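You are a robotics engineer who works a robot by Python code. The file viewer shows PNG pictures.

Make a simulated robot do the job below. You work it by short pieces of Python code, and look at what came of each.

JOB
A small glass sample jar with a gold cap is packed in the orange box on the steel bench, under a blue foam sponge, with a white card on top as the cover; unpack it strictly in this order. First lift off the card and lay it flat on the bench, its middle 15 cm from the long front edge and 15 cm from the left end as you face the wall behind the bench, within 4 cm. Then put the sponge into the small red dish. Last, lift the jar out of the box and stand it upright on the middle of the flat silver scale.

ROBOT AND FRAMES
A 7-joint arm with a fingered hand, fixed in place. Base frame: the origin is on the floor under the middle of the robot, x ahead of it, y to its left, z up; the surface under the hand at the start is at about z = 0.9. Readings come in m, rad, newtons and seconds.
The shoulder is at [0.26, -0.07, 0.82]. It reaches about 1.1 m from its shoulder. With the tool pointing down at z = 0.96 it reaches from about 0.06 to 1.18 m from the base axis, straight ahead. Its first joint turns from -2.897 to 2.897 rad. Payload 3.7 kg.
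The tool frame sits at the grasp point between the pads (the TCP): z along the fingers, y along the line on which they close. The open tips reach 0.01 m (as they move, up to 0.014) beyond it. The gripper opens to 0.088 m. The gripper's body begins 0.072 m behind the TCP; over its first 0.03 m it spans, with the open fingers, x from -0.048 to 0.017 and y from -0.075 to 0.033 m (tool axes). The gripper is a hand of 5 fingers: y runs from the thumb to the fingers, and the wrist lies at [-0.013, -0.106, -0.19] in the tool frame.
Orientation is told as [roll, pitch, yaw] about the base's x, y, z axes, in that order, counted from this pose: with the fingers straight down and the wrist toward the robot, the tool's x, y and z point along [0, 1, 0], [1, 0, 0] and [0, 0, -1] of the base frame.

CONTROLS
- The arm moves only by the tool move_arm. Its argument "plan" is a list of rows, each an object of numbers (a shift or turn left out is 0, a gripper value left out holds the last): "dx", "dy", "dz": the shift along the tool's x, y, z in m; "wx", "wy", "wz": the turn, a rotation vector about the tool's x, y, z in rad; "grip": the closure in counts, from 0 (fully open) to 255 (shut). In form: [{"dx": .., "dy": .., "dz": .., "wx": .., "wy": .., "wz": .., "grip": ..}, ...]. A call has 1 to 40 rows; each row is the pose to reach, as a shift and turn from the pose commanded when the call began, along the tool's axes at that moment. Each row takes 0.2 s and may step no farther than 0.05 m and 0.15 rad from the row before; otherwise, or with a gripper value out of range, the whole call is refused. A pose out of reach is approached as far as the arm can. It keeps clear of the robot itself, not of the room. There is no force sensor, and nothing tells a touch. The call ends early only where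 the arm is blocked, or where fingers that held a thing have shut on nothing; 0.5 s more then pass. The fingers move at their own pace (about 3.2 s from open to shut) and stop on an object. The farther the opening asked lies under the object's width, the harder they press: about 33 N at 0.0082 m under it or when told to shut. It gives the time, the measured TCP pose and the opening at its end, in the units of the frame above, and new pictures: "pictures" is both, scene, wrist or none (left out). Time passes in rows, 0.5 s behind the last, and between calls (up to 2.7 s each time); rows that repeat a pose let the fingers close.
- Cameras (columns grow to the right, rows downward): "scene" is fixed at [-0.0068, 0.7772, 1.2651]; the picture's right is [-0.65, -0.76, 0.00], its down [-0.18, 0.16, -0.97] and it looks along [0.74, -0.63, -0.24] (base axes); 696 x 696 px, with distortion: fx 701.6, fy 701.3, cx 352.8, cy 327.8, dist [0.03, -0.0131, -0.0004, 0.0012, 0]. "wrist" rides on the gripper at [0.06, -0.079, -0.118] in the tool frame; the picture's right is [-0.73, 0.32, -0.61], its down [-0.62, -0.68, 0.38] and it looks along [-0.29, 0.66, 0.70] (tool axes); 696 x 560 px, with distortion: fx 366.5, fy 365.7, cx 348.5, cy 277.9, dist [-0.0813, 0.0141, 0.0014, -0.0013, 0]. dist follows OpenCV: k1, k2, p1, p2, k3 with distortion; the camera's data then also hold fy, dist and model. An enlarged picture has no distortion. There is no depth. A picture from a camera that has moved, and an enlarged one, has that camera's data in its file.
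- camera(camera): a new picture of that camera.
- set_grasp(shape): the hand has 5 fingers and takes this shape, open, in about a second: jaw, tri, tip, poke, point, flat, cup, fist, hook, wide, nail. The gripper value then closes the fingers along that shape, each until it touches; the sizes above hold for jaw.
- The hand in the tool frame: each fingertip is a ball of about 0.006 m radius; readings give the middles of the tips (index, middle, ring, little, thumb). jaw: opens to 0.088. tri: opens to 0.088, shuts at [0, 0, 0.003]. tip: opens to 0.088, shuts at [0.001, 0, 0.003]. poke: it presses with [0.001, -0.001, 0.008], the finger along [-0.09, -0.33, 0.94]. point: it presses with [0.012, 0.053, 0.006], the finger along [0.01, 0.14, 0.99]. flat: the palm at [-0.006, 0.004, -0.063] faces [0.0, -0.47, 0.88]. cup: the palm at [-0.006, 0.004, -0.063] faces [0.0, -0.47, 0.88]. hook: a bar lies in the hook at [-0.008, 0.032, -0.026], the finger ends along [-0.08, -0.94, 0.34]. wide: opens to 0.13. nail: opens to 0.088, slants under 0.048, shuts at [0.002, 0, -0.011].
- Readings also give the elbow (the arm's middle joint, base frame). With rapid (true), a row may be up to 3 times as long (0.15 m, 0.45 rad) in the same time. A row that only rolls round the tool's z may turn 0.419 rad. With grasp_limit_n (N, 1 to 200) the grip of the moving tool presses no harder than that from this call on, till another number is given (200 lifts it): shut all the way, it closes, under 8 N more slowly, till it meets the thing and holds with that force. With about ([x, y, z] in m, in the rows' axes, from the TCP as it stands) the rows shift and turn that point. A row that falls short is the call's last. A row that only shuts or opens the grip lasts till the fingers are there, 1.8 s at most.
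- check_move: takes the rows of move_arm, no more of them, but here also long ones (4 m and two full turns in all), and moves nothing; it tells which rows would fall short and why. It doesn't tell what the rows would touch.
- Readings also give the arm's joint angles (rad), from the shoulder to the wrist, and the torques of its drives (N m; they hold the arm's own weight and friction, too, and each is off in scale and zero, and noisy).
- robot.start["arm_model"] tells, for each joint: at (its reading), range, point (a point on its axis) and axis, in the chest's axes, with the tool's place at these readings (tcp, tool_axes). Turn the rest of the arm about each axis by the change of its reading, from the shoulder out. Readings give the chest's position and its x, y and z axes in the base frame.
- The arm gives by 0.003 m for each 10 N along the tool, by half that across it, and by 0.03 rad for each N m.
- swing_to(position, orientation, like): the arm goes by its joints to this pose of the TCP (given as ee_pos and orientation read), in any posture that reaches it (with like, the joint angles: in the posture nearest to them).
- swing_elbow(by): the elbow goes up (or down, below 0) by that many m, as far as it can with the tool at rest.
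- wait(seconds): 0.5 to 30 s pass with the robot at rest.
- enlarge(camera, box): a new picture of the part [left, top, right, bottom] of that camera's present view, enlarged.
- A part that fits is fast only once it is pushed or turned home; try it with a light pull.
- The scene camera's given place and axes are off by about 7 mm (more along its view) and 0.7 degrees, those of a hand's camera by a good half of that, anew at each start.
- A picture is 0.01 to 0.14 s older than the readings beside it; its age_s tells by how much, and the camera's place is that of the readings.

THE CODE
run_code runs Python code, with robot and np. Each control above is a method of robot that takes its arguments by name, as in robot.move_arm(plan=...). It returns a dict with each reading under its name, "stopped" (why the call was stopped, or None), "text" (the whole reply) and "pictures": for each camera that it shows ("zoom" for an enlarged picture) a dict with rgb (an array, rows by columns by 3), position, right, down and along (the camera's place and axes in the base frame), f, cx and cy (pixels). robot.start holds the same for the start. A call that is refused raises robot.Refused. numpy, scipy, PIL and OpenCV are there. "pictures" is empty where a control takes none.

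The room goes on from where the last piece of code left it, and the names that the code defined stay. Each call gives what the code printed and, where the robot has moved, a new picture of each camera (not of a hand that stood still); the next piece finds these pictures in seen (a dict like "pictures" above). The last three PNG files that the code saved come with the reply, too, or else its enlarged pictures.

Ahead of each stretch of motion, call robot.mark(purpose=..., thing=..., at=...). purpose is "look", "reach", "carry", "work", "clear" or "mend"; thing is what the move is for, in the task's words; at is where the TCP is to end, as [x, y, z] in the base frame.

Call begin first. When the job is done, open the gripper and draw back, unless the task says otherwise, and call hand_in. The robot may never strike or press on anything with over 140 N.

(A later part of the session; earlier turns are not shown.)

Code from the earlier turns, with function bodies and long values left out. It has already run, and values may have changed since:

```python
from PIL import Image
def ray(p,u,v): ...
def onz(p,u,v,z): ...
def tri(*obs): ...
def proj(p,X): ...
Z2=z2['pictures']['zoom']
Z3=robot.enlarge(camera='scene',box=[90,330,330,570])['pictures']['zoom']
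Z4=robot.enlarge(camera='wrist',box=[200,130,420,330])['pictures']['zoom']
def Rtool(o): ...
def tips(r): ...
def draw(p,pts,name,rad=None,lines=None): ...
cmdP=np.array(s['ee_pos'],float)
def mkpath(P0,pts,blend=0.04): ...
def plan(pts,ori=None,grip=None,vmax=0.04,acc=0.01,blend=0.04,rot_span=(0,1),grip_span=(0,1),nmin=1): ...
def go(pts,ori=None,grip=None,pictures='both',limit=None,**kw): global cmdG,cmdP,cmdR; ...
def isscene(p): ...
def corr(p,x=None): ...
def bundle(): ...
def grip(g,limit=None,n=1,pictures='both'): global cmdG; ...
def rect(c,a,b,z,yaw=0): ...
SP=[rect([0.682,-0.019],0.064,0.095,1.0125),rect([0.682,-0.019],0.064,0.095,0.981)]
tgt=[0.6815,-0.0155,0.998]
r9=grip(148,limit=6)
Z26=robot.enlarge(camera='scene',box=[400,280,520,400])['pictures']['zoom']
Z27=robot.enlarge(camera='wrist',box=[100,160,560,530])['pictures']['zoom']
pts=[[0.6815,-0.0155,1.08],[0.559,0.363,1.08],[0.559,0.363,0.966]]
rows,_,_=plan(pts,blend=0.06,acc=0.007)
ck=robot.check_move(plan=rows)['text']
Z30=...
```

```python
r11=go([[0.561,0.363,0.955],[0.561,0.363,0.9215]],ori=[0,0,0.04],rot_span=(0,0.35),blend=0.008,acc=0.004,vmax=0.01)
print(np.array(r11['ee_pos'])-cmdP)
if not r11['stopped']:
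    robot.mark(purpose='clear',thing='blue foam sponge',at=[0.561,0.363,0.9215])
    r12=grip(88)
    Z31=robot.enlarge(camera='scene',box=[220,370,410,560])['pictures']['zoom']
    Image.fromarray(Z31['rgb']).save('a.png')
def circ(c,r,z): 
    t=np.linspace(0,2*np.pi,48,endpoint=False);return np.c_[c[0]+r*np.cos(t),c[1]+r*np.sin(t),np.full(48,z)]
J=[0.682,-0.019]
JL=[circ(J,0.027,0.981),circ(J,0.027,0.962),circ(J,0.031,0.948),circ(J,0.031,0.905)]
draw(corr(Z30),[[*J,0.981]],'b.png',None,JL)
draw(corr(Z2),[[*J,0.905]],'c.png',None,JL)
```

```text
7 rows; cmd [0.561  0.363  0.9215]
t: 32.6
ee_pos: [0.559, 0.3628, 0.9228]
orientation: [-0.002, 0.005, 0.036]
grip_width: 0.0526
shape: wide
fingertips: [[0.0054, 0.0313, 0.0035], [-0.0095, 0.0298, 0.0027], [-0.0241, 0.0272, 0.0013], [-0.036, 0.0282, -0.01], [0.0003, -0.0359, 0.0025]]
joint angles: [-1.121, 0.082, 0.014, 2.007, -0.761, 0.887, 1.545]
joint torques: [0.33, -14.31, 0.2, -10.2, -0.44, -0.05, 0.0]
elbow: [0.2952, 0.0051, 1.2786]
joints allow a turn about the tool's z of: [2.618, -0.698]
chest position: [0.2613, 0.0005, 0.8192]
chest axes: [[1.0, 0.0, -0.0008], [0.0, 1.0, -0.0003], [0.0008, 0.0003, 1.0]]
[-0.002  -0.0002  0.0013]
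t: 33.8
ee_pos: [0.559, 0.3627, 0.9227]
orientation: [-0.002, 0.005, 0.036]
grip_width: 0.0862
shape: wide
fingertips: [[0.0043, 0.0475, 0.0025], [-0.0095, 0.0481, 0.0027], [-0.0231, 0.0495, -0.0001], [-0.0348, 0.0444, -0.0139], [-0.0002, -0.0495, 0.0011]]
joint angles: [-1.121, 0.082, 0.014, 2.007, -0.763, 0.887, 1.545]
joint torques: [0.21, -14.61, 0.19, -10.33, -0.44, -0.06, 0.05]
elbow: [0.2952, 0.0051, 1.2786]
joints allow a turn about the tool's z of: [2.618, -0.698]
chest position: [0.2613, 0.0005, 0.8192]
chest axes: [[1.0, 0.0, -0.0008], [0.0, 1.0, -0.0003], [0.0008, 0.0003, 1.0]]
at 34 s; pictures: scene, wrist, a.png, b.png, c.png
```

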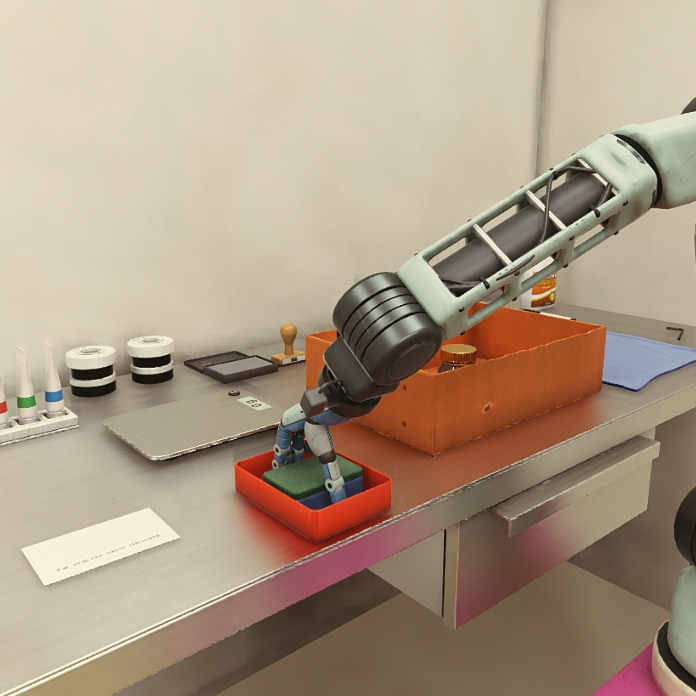

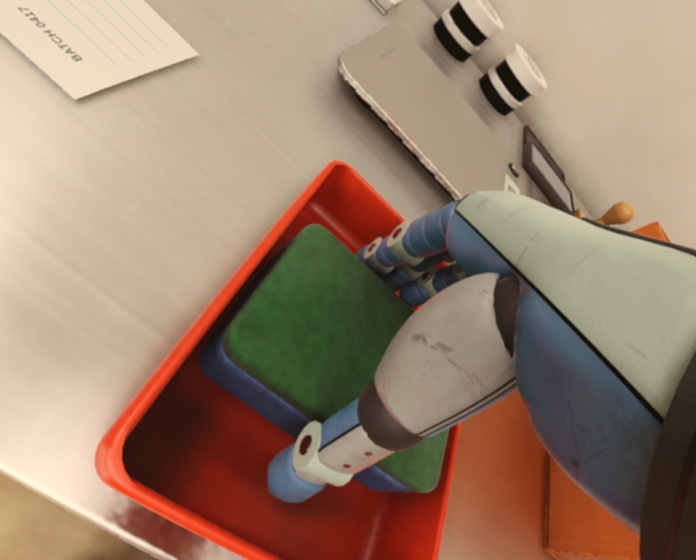

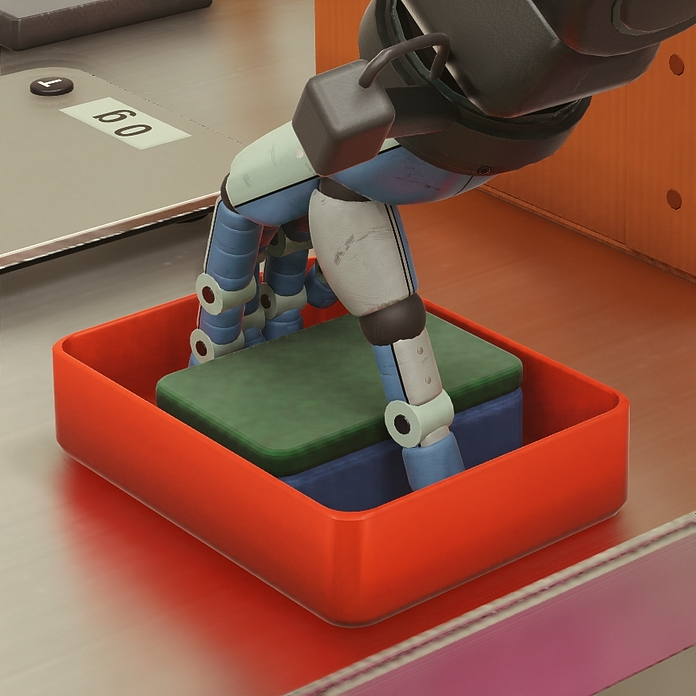

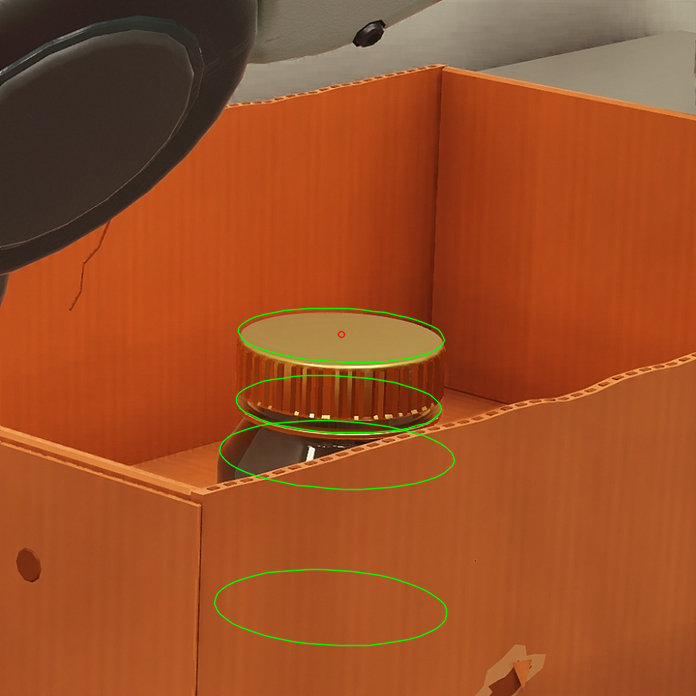

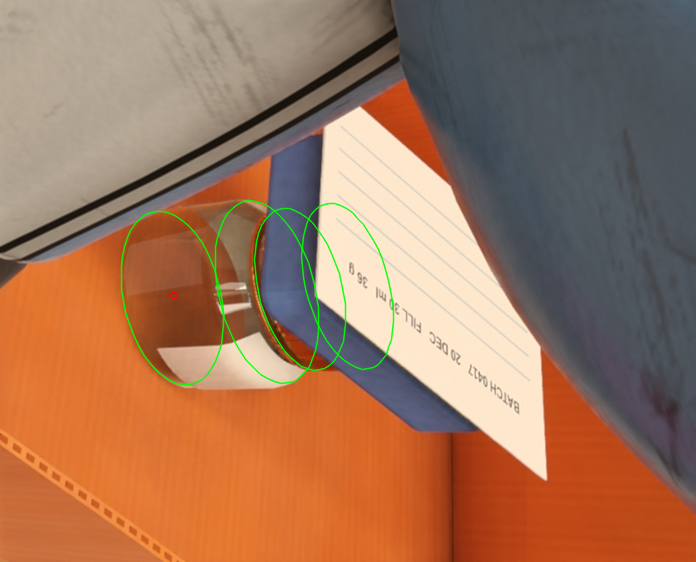

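```python
tgt=[0.682,-0.0168,0.9735]
pts=[[0.561,0.363,1.065],[0.682,-0.0168,1.07],tgt]
kw=dict(ori=[0,0,0],rot_span=(0.15,0.7),blend=0.06,acc=0.007)
rows,_,_=plan(pts,**kw)
ck=robot.check_move(plan=rows)['text'];print(ck)
JL=[circ(J,0.0275,0.980),circ(J,0.0275,0.966),circ(J,0.031,0.905)]
if 'every row is in reach' in ck:
    robot.mark(purpose='reach',thing='glass sample jar',at=tgt)
    r13=go(pts,**kw)
    Z32=robot.enlarge(camera='scene',box=[400,280,520,400])['pictures']['zoom']
    draw(corr(Z32),tips(r13),'a.png',0.006,JL)
    Z33=robot.enlarge(camera='wrist',box=[180,200,530,520])['pictures']['zoom']
    draw(corr(Z33),tips(r13),'b.png',0.006,JL)
    print(tips(r13))
z=0.9203
print('scene near',onz(corr(Z3),400,310,z),'far',onz(corr(Z3),220,208,z),'left',onz(corr(Z3),100,322,z),'right',onz(corr(Z3),520,207,z))
print('wrist near',onz(corr(Z4),300,376,z),'far',onz(corr(Z4),430,200,z),'left',onz(corr(Z4),215,162,z),'right',onz(corr(Z4),505,468,z))
SC=[0.816,0.357]
draw(corr(Z3),[[*SC,z]],'c.png',None,[rect(SC,0.16,0.225,z)])
```

```text
every row is in reach
fingertips at the last pose, as now bent (base frame): [[0.729, -0.013, 0.971], [0.729, -0.027, 0.971], [0.73, -0.041, 0.974], [0.725, -0.054, 0.988], [0.631, -0.018, 0.973]]
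21 rows; cmd [ 0.682  -0.0168  0.9735]
t: 38.4
ee_pos: [0.6817, -0.0176, 0.9734]
orientation: [-0.001, 0.001, 0.002]
grip_width: 0.0862
shape: wide
fingertips: [[0.0043, 0.0475, 0.0025], [-0.0095, 0.0481, 0.0027], [-0.0231, 0.0495, -0.0001], [-0.0348, 0.0444, -0.0139], [-0.0002, -0.0495, 0.0011]]
joint angles: [-0.949, -0.349, -0.628, 2.22, -0.635, 0.658, 0.684]
joint torques: [0.69, -0.35, 2.53, -11.11, -0.31, -0.46, 0.04]
elbow: [0.207, -0.187, 1.2701]
joints allow a turn about the tool's z of: [2.967, -3.84]
chest position: [0.2599, -0.0007, 0.8194]
chest axes: [[1.0, 0.0, -0.0008], [0.0, 1.0, 0.0005], [0.0008, -0.0005, 1.0]]
[[ 0.7292 -0.0132  0.9708]
 [ 0.7298 -0.027   0.9707]
 [ 0.7312 -0.0406  0.9735]
 [ 0.7262 -0.0523  0.9873]
 [ 0.6322 -0.0179  0.9723]]
scene near [0.733  0.3595 0.9203] far [0.9048 0.3603 0.9203] left [0.8048 0.4649 0.9203] right [0.8093 0.2452 0.9203]
wrist near [0.7326 0.3648 0.9203] far [0.8967 0.3583 0.9203] left [0.8031 0.4596 0.9203] right [0.7738 0.2443 0.9203]
at 38 s; pictures: scene, wrist, a.png, b.png, c.png
```

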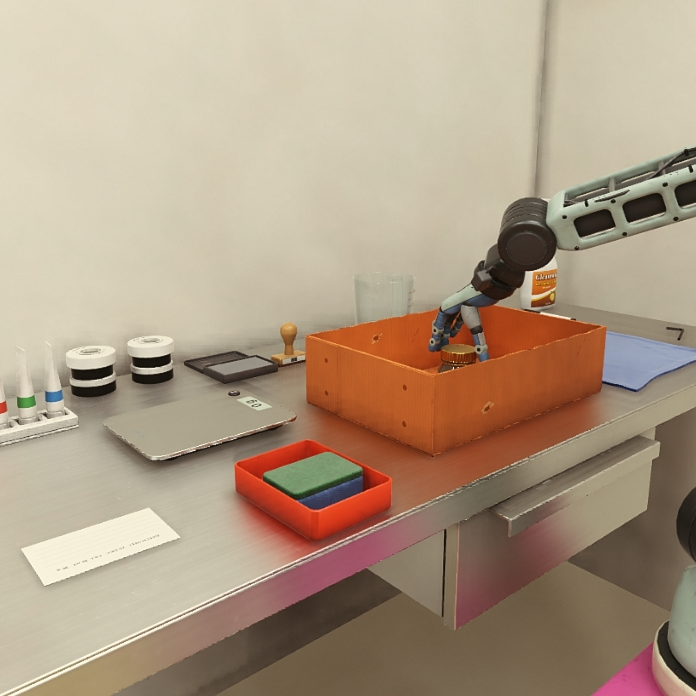

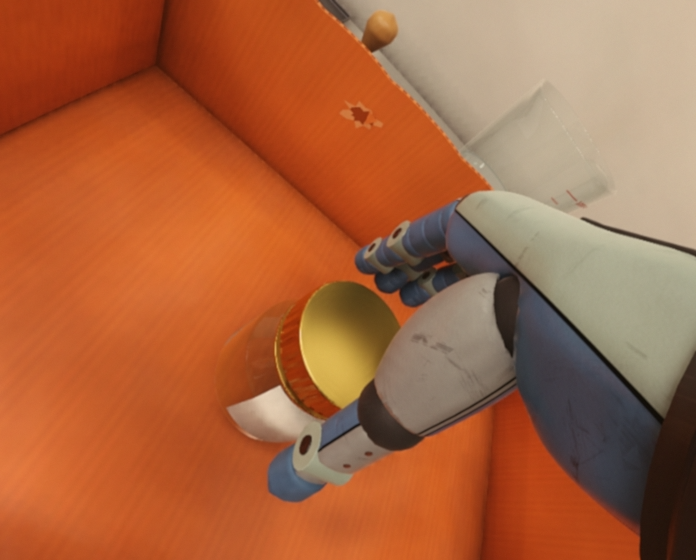

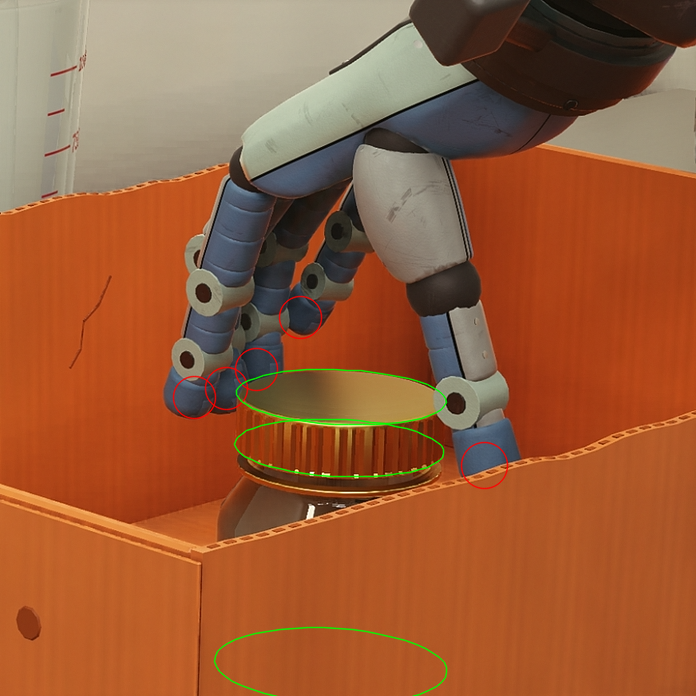

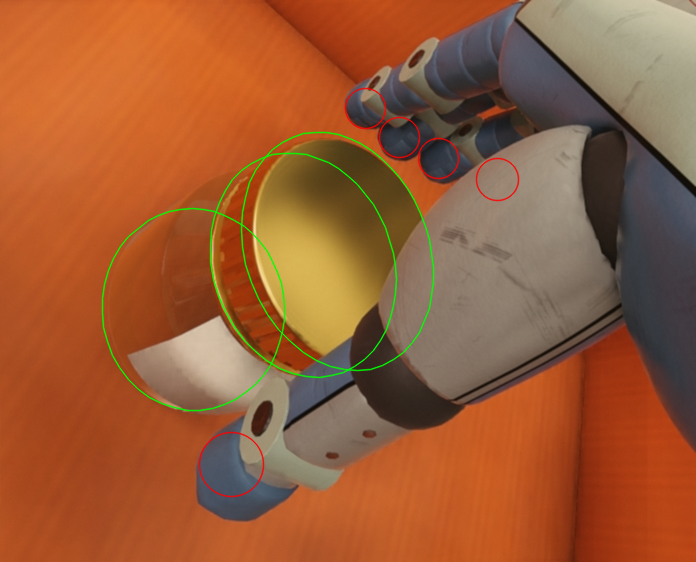

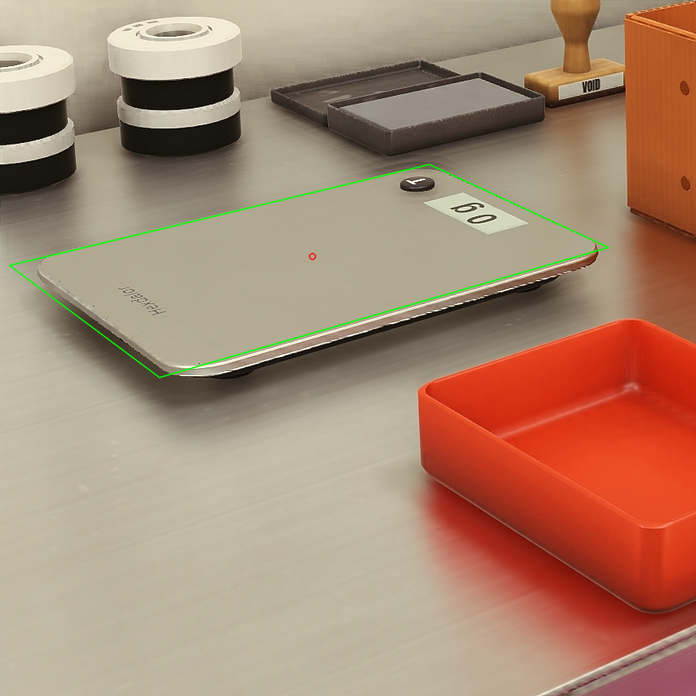

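```python
r14=grip(168,limit=12)
print(tips(r14))
Z34=robot.enlarge(camera='wrist',box=[180,200,530,520])['pictures']['zoom']
draw(corr(Z34),tips(r14),'a.png',0.006,JL)
if 0.048<r14['grip_width']<0.058:
    robot.mark(purpose='carry',thing='glass sample jar',at=[0.815,0.355,0.99])
    r15=go([[0.682,-0.0168,1.0]],acc=0.005,vmax=0.012)
    e=np.array(r15['ee_pos'])-np.array(r14['ee_pos'])
    Z35=robot.enlarge(camera='scene',box=[400,280,520,400])['pictures']['zoom']
    draw(corr(Z35),tips(r15),'b.png',0.006,[q+e for q in JL])
    Z36=robot.enlarge(camera='wrist',box=[180,200,530,520])['pictures']['zoom']
    draw(corr(Z36),tips(r15),'c.png',0.006,[q+e for q in JL])
```

```text
t: 39.9
ee_pos: [0.6816, -0.0176, 0.9736]
orientation: [-0.001, 0.001, 0.002]
grip_width: 0.0471
shape: wide
fingertips: [[0.0051, 0.0311, 0.0036], [-0.0099, 0.0311, 0.0034], [-0.0231, 0.025, -0.0001], [-0.0359, 0.027, -0.0108], [-0.0004, -0.0284, 0.002]]
joint angles: [-0.949, -0.351, -0.628, 2.22, -0.635, 0.658, 0.684]
joint torques: [0.29, 0.2, 2.48, -10.96, -0.32, -0.57, 0.06]
elbow: [0.207, -0.1909, 1.2705]
joints allow a turn about the tool's z of: [2.967, -3.84]
chest position: [0.2599, -0.0007, 0.8194]
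chest axes: [[1.0, 0.0, -0.0008], [0.0, 1.0, 0.0005], [0.0008, -0.0005, 1.0]]
[[ 0.7127 -0.0124  0.97  ]
 [ 0.7127 -0.0274  0.9702]
 [ 0.7066 -0.0406  0.9737]
 [ 0.7087 -0.0534  0.9844]
 [ 0.6532 -0.0181  0.9716]]
at 40 s; pictures: scene, wrist, a.png
```

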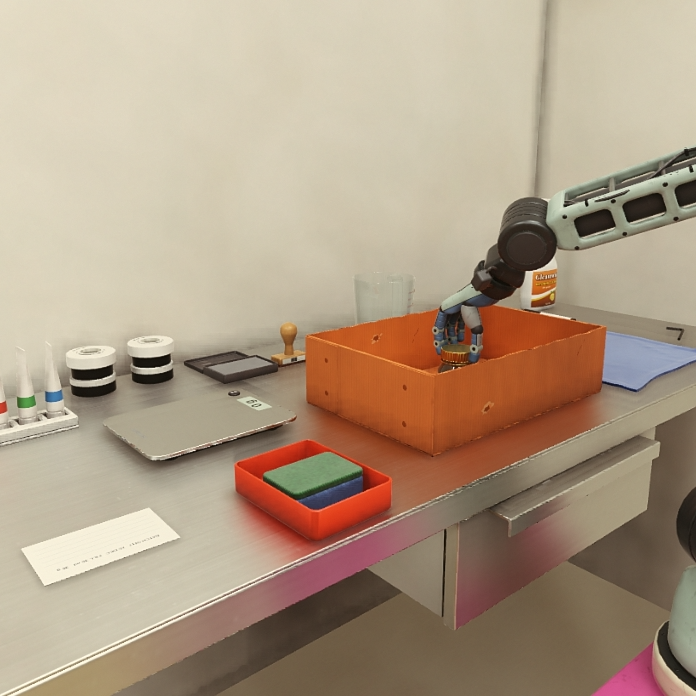

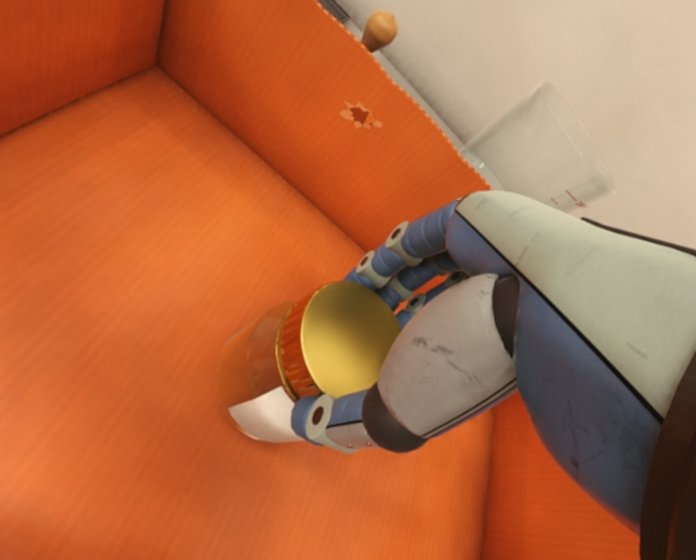

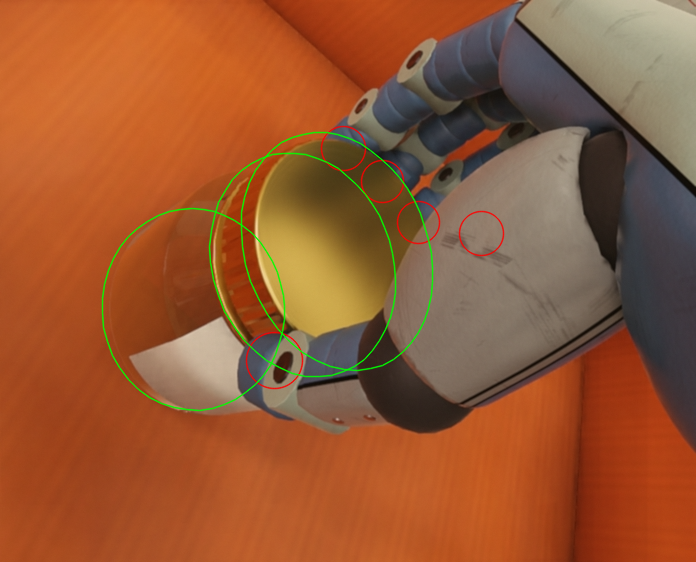

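```python
robot.mark(purpose='carry',thing='glass sample jar',at=[0.815,0.355,0.99])
r15=go([[0.682,-0.0168,1.005]],grip=178,grip_span=(0,0.01),acc=0.004,vmax=0.012)
e=np.array(r15['ee_pos'])-np.array(r14['ee_pos'])
Z35=robot.enlarge(camera='scene',box=[400,280,520,400])['pictures']['zoom']
draw(corr(Z35),tips(r15),'b.png',0.006,[q+e for q in JL])
Z36=robot.enlarge(camera='wrist',box=[180,200,530,520])['pictures']['zoom']
draw(corr(Z36),tips(r15),'c.png',0.006,[q+e for q in JL])
```

```text
6 rows; cmd [ 0.682  -0.0168  1.005 ]
t: 41.5
ee_pos: [0.6831, -0.0191, 1.0053]
orientation: [-0.001, 0.001, 0.002]
grip_width: 0.0463
shape: wide
fingertips: [[0.0049, 0.0303, 0.0035], [-0.0102, 0.0299, 0.0039], [-0.0231, 0.025, -0.0001], [-0.036, 0.0249, -0.0102], [-0.0003, -0.0299, 0.0026]]
joint angles: [-0.976, -0.377, -0.621, 2.154, -0.618, 0.749, 0.66]
joint torques: [-0.03, -0.07, 3.07, -11.49, -0.24, -0.5, 0.01]
elbow: [0.2011, -0.1992, 1.266]
joints allow a turn about the tool's z of: [2.967, -2.967]
chest position: [0.2599, -0.0007, 0.8194]
chest axes: [[1.0, 0.0, -0.0008], [0.0, 1.0, 0.0005], [0.0008, -0.0005, 1.0]]
at 42 s; pictures: scene, wrist, b.png, c.png
```

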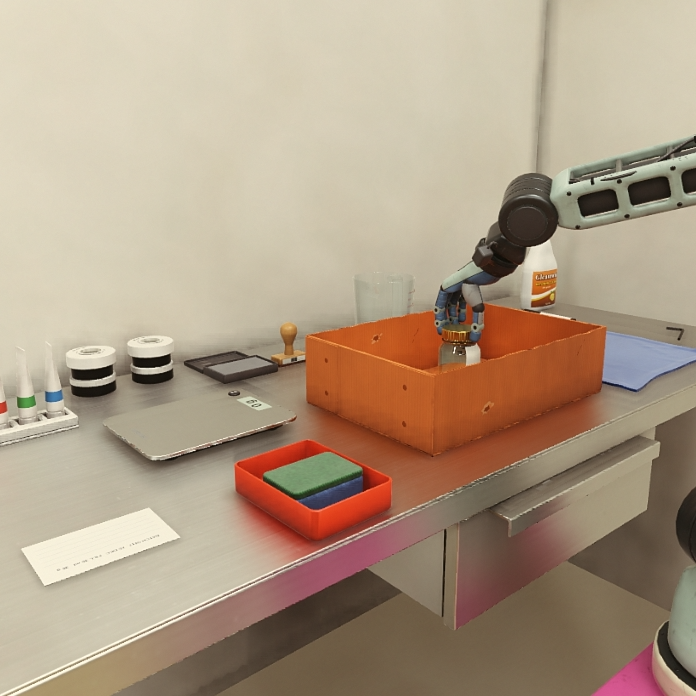

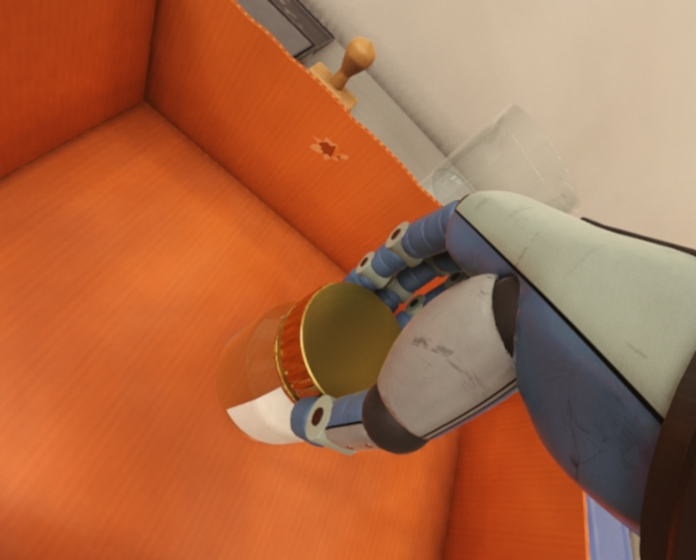

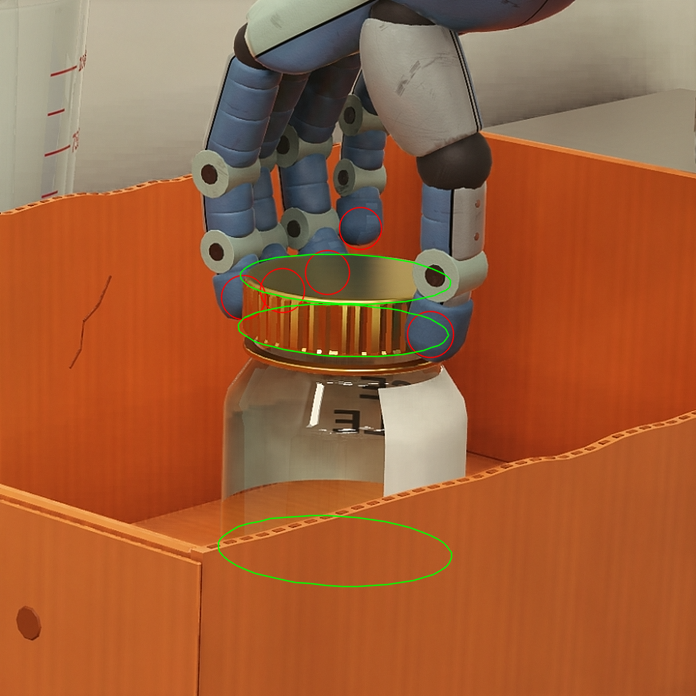

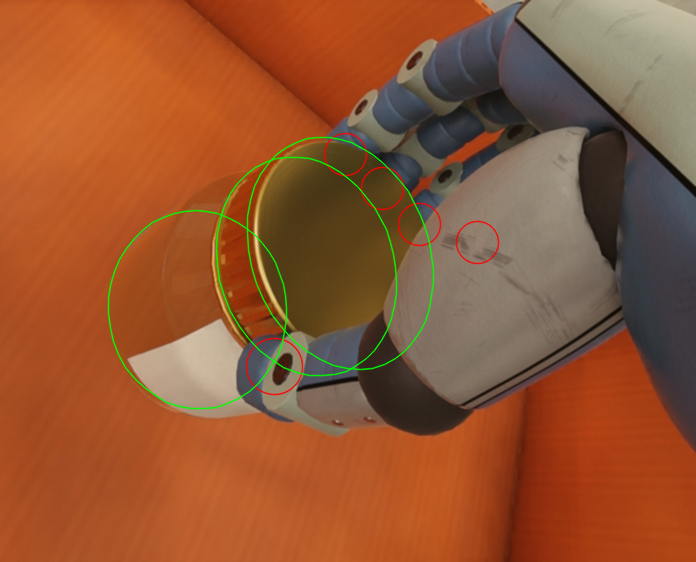

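```python
pts=[[0.682,-0.0168,1.125],[0.815,0.356,1.125],[0.815,0.356,1.005]]
kw=dict(blend=0.07,acc=0.006,vmax=0.035)
rows,_,_=plan(pts,**kw)
ck=robot.check_move(plan=rows)['text'];print(ck)
if 'every row is in reach' in ck:
    r16=go(pts,**kw)
    e=np.array(r16['ee_pos'])-np.array(r14['ee_pos'])
    SC=[0.815,0.3535];SL=[rect(SC,0.165,0.22,0.9203)]
    Z37=robot.enlarge(camera='scene',box=[95,270,305,480])['pictures']['zoom']
    draw(corr(Z37),[[*SC,0.9203]],'a.png',None,[q+e for q in JL]+SL)
    Z38=robot.enlarge(camera='wrist',box=[40,130,560,550])['pictures']['zoom']
    draw(corr(Z38),[[*SC,0.9203]],'b.png',None,[q+e for q in JL]+SL)
    Z39=robot.enlarge(camera='scene',box=[140,320,260,440])['pictures']['zoom']
    draw(corr(Z39),[[*SC,0.9203]],'c.png',None,[q+e for q in JL])
```

```text
every row is in reach
fingertips at the last pose, as now bent (base frame): [[0.844, 0.36, 1.002], [0.844, 0.345, 1.002], [0.839, 0.332, 1.006], [0.839, 0.319, 1.016], [0.784, 0.355, 1.003]]
23 rows; cmd [0.815 0.356 1.005]
t: 46.8
ee_pos: [0.8139, 0.3556, 1.0055]
orientation: [-0.001, 0.001, 0.002]
grip_width: 0.046
shape: wide
fingertips: [[0.0049, 0.0303, 0.0035], [-0.0087, 0.0302, 0.0032], [-0.0231, 0.025, -0.0001], [-0.036, 0.0249, -0.0102], [0.0006, -0.0303, 0.0027]]
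joint angles: [-1.108, 0.374, -0.503, 1.449, -0.281, 0.864, 0.81]
joint torques: [0.38, -23.38, -2.48, -11.94, -0.38, -0.51, -0.02]
elbow: [0.3671, 0.104, 1.2414]
joints allow a turn about the tool's z of: [1.571, -2.793]
chest position: [0.2604, -0.0002, 0.8199]
chest axes: [[1.0, 0.0, -0.0011], [0.0, 1.0, -0.0005], [0.0011, 0.0005, 1.0]]
at 47 s; pictures: scene, wrist, a.png, b.png, c.png
```

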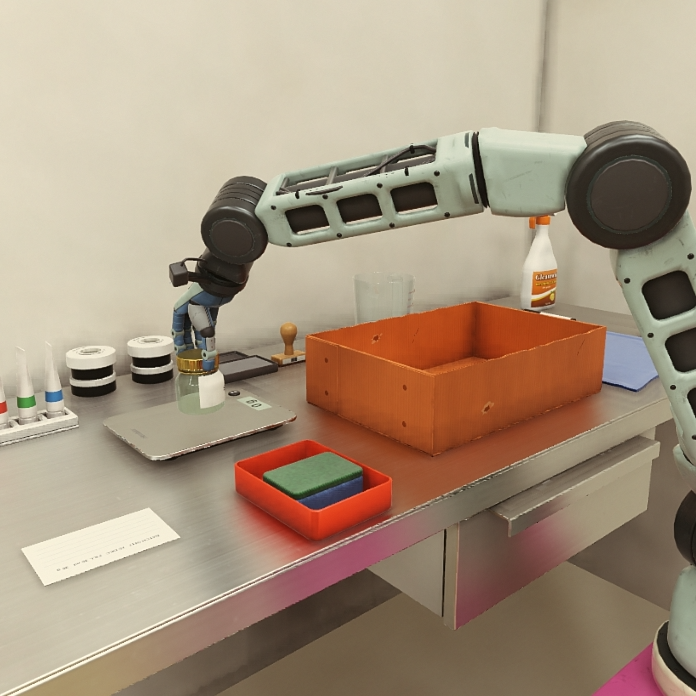

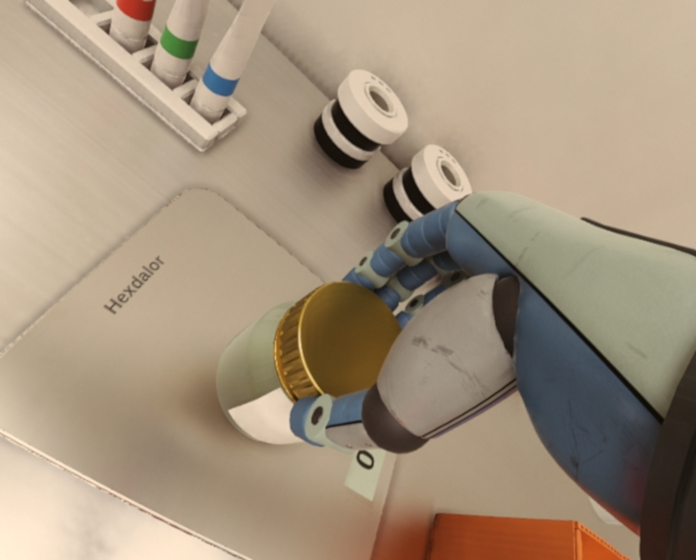

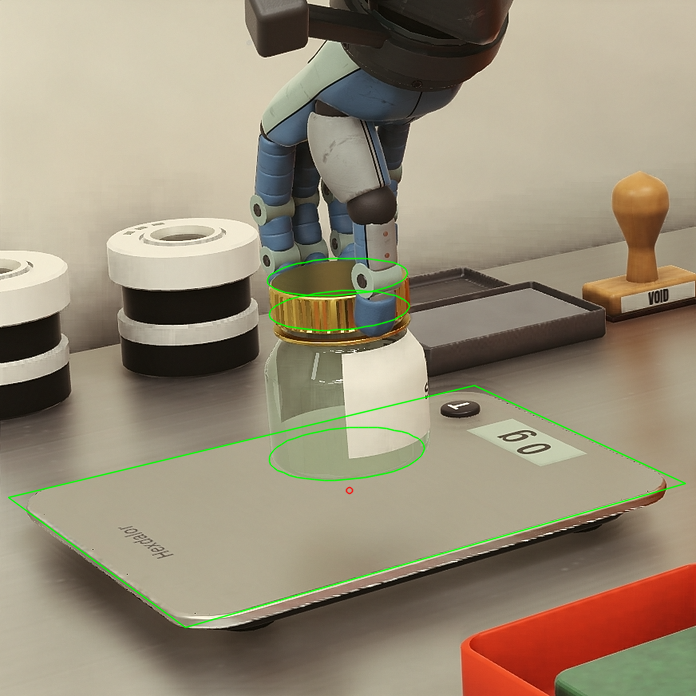

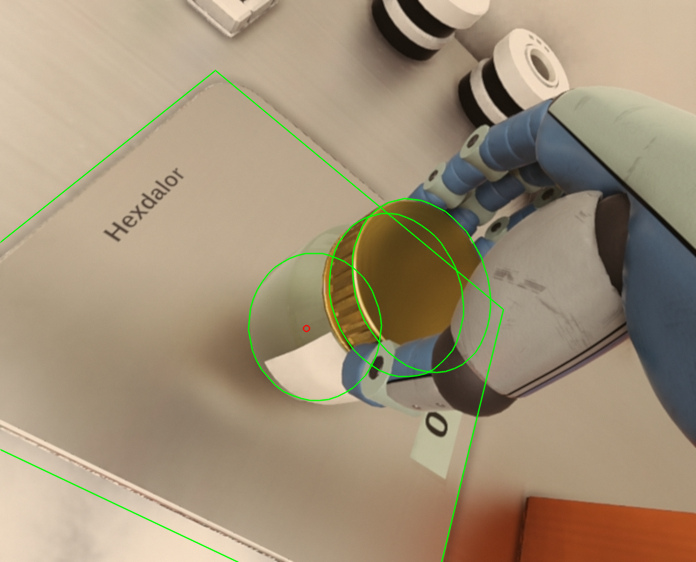

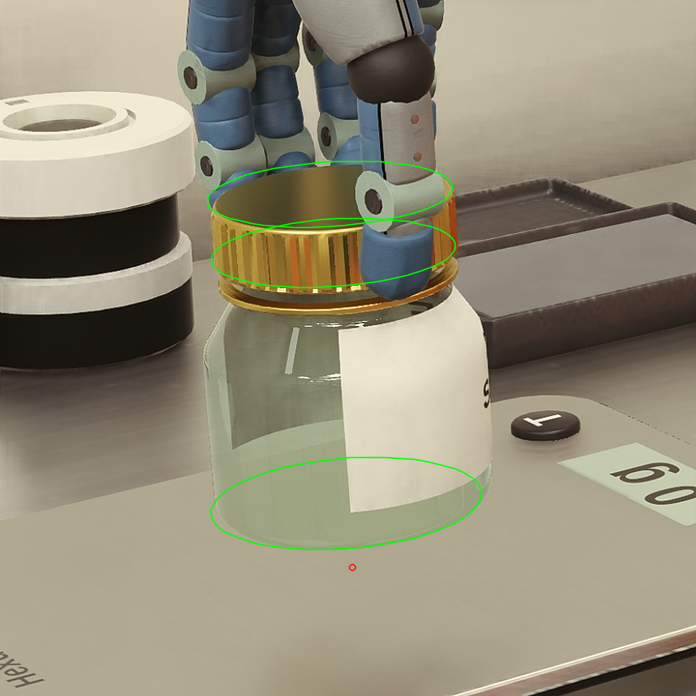

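```python
print(tri((corr(Z37),530,465),(corr(Z38),409,460)),tri((corr(Z37),586,454),(corr(Z38),446,478)),tri((corr(Z37),170,556),(corr(Z38),113,242)))
r17=go([[0.8172,0.3555,0.9875]],acc=0.003,vmax=0.006)
Z40=robot.enlarge(camera='scene',box=[150,320,290,460])['pictures']['zoom']
```

```text
(array([0.7909, 0.2797, 0.9211]), [0.0018, 0.0018]) (array([0.7937, 0.2511, 0.9175]), [0.0002, 0.0002]) (array([0.8007, 0.4384, 0.9186]), [0.0001, 0.0001])
5 rows; cmd [0.8172 0.3555 0.9875]
t: 48.2
ee_pos: [0.8164, 0.3547, 0.9886]
orientation: [-0.001, 0.001, 0.002]
grip_width: 0.046
shape: wide
fingertips: [[0.0049, 0.0303, 0.0035], [-0.0087, 0.0302, 0.0032], [-0.0231, 0.025, -0.0001], [-0.036, 0.0249, -0.0102], [0.0006, -0.0303, 0.0027]]
joint angles: [-1.105, 0.384, -0.503, 1.477, -0.284, 0.827, 0.82]
joint torques: [0.62, -22.68, -2.38, -11.78, -0.28, -0.55, -0.02]
elbow: [0.3744, 0.1068, 1.2417]
joints allow a turn about the tool's z of: [1.571, -2.793]
chest position: [0.2604, -0.0002, 0.8199]
chest axes: [[1.0, 0.0, -0.0011], [0.0, 1.0, -0.0005], [0.0011, 0.0005, 1.0]]
at 48 s; pictures: scene, wrist, 079_zoom.png
```

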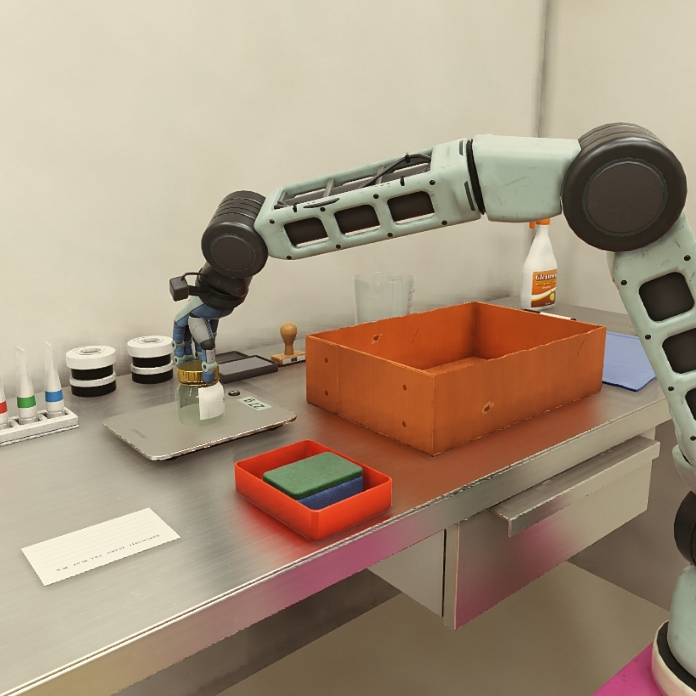

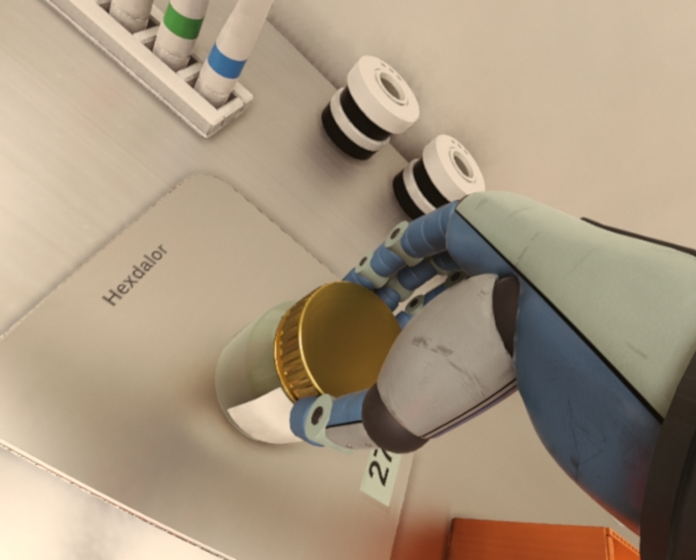

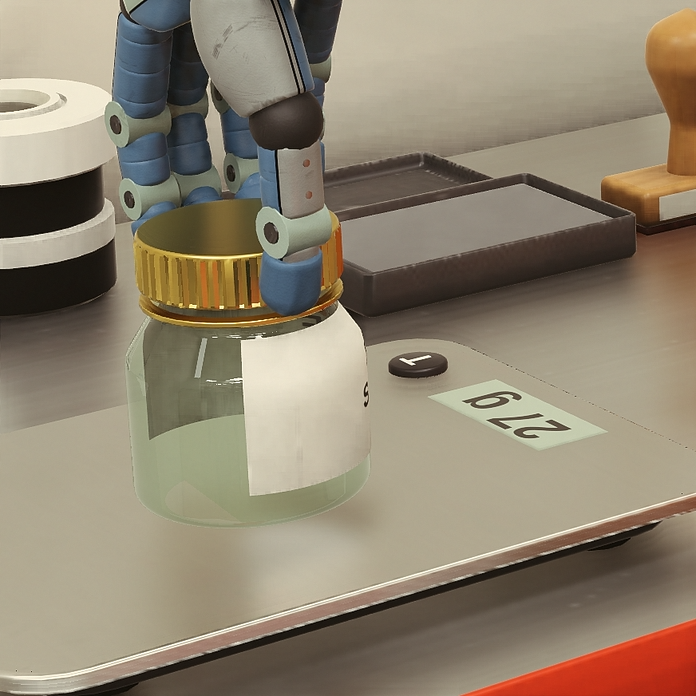

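```python
end=[0.76,0.33,1.13]
robot.mark(purpose='clear',thing='glass sample jar',at=end)
r18=grip(95,pictures='none')
if r18['grip_width']>0.072:
    r19=go([[0.8172,0.3555,1.08],end],acc=0.007,vmax=0.035,blend=0.04)
Z41=robot.enlarge(camera='scene',box=[95,300,305,510])['pictures']['zoom']
JF=[circ([0.8168,0.3533],0.0275,0.995),circ([0.8168,0.3533],0.031,0.92)]
draw(corr(Z41),[[*SC,0.9203]],'a.png',None,JF+SL)
Z42=robot.enlarge(camera='scene',box=[0,296,400,696])['pictures']['zoom']
draw(corr(Z42),[[0.621,0.569,0.902]],'b.png')
```

```text
t: 49.5
ee_pos: [0.8164, 0.3548, 0.9888]
orientation: [-0.001, 0.001, 0.002]
grip_width: 0.0793
shape: wide
fingertips: [[0.0056, 0.0467, 0.0028], [-0.0086, 0.0472, 0.003], [-0.0222, 0.0466, -0.0002], [-0.0357, 0.0466, -0.0155], [0.0, -0.0474, 0.0023]]
joint angles: [-1.105, 0.384, -0.503, 1.477, -0.284, 0.827, 0.82]
joint torques: [0.34, -22.5, -2.4, -11.04, -0.33, -0.44, 0.02]
elbow: [0.3744, 0.1068, 1.2417]
joints allow a turn about the tool's z of: [1.571, -2.793]
chest position: [0.2604, -0.0002, 0.8199]
chest axes: [[1.0, 0.0, -0.0011], [0.0, 1.0, -0.0005], [0.0011, 0.0005, 1.0]]
10 rows; cmd [0.76 0.33 1.13]
t: 51.8
ee_pos: [0.7594, 0.3287, 1.1311]
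orientation: [-0.001, 0.001, 0.002]
grip_width: 0.0793
shape: wide
fingertips: [[0.0056, 0.0467, 0.0028], [-0.0086, 0.0472, 0.003], [-0.0222, 0.0466, -0.0002], [-0.0357, 0.0466, -0.0155], [0.0, -0.0474, 0.0023]]
joint angles: [-1.148, 0.23, -0.476, 1.332, -0.333, 1.117, 0.778]
joint torques: [0.33, -17.7, -1.14, -11.28, -0.35, -0.39, -0.05]
elbow: [0.3401, 0.0511, 1.2654]
joints allow a turn about the tool's z of: [1.222, -2.443]
chest position: [0.2603, -0.0003, 0.8199]
chest axes: [[1.0, 0.0, -0.001], [0.0, 1.0, -0.0003], [0.001, 0.0003, 1.0]]
at 52 s; pictures: scene, wrist, a.png, b.png
```

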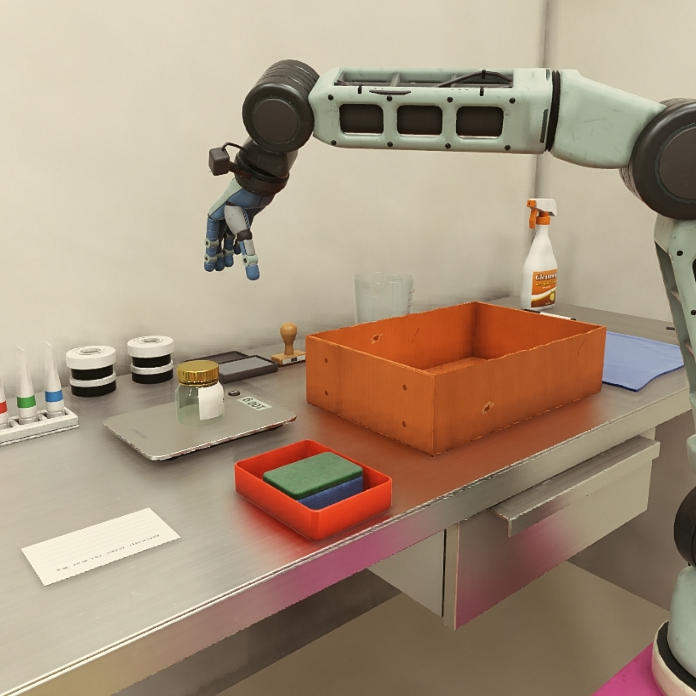

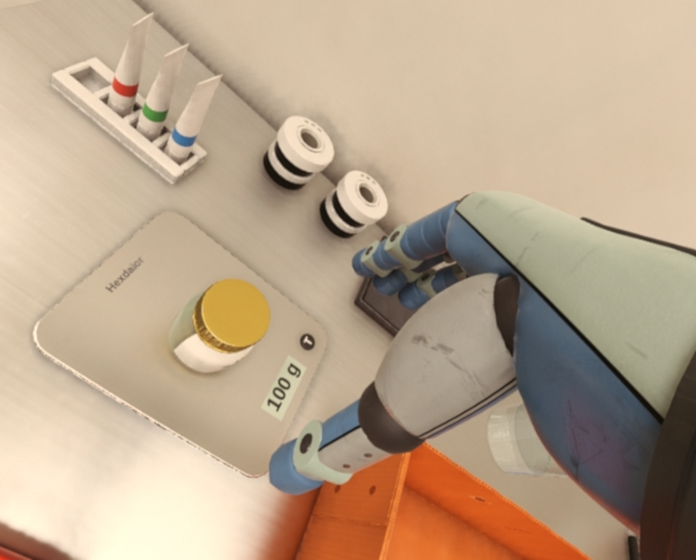

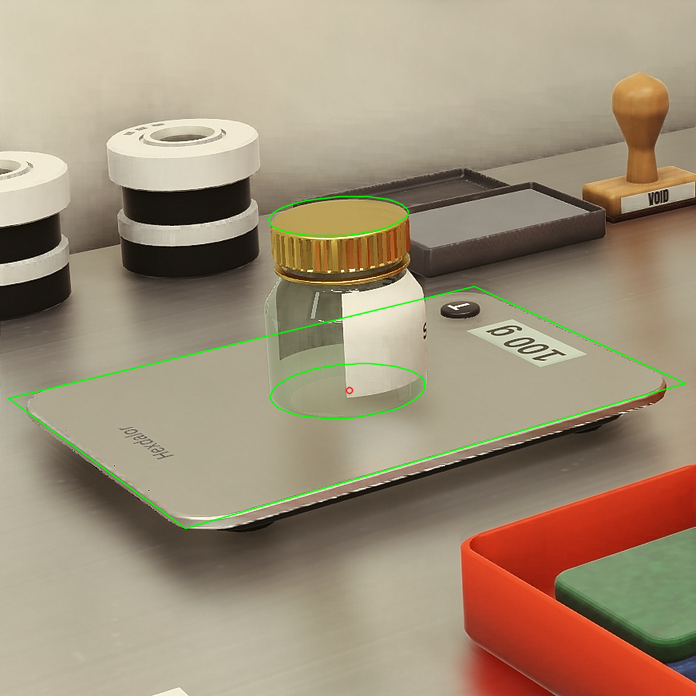

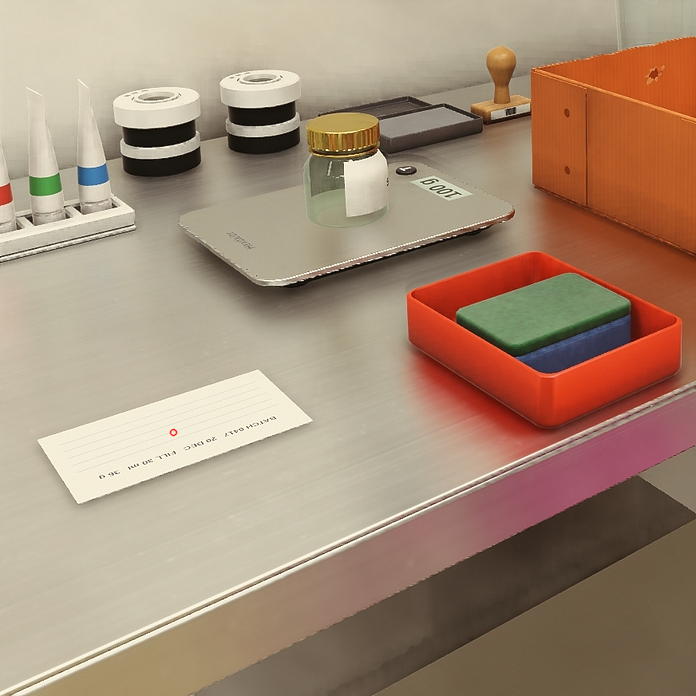

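Request:
hand_in()

```text
Handed in.
```

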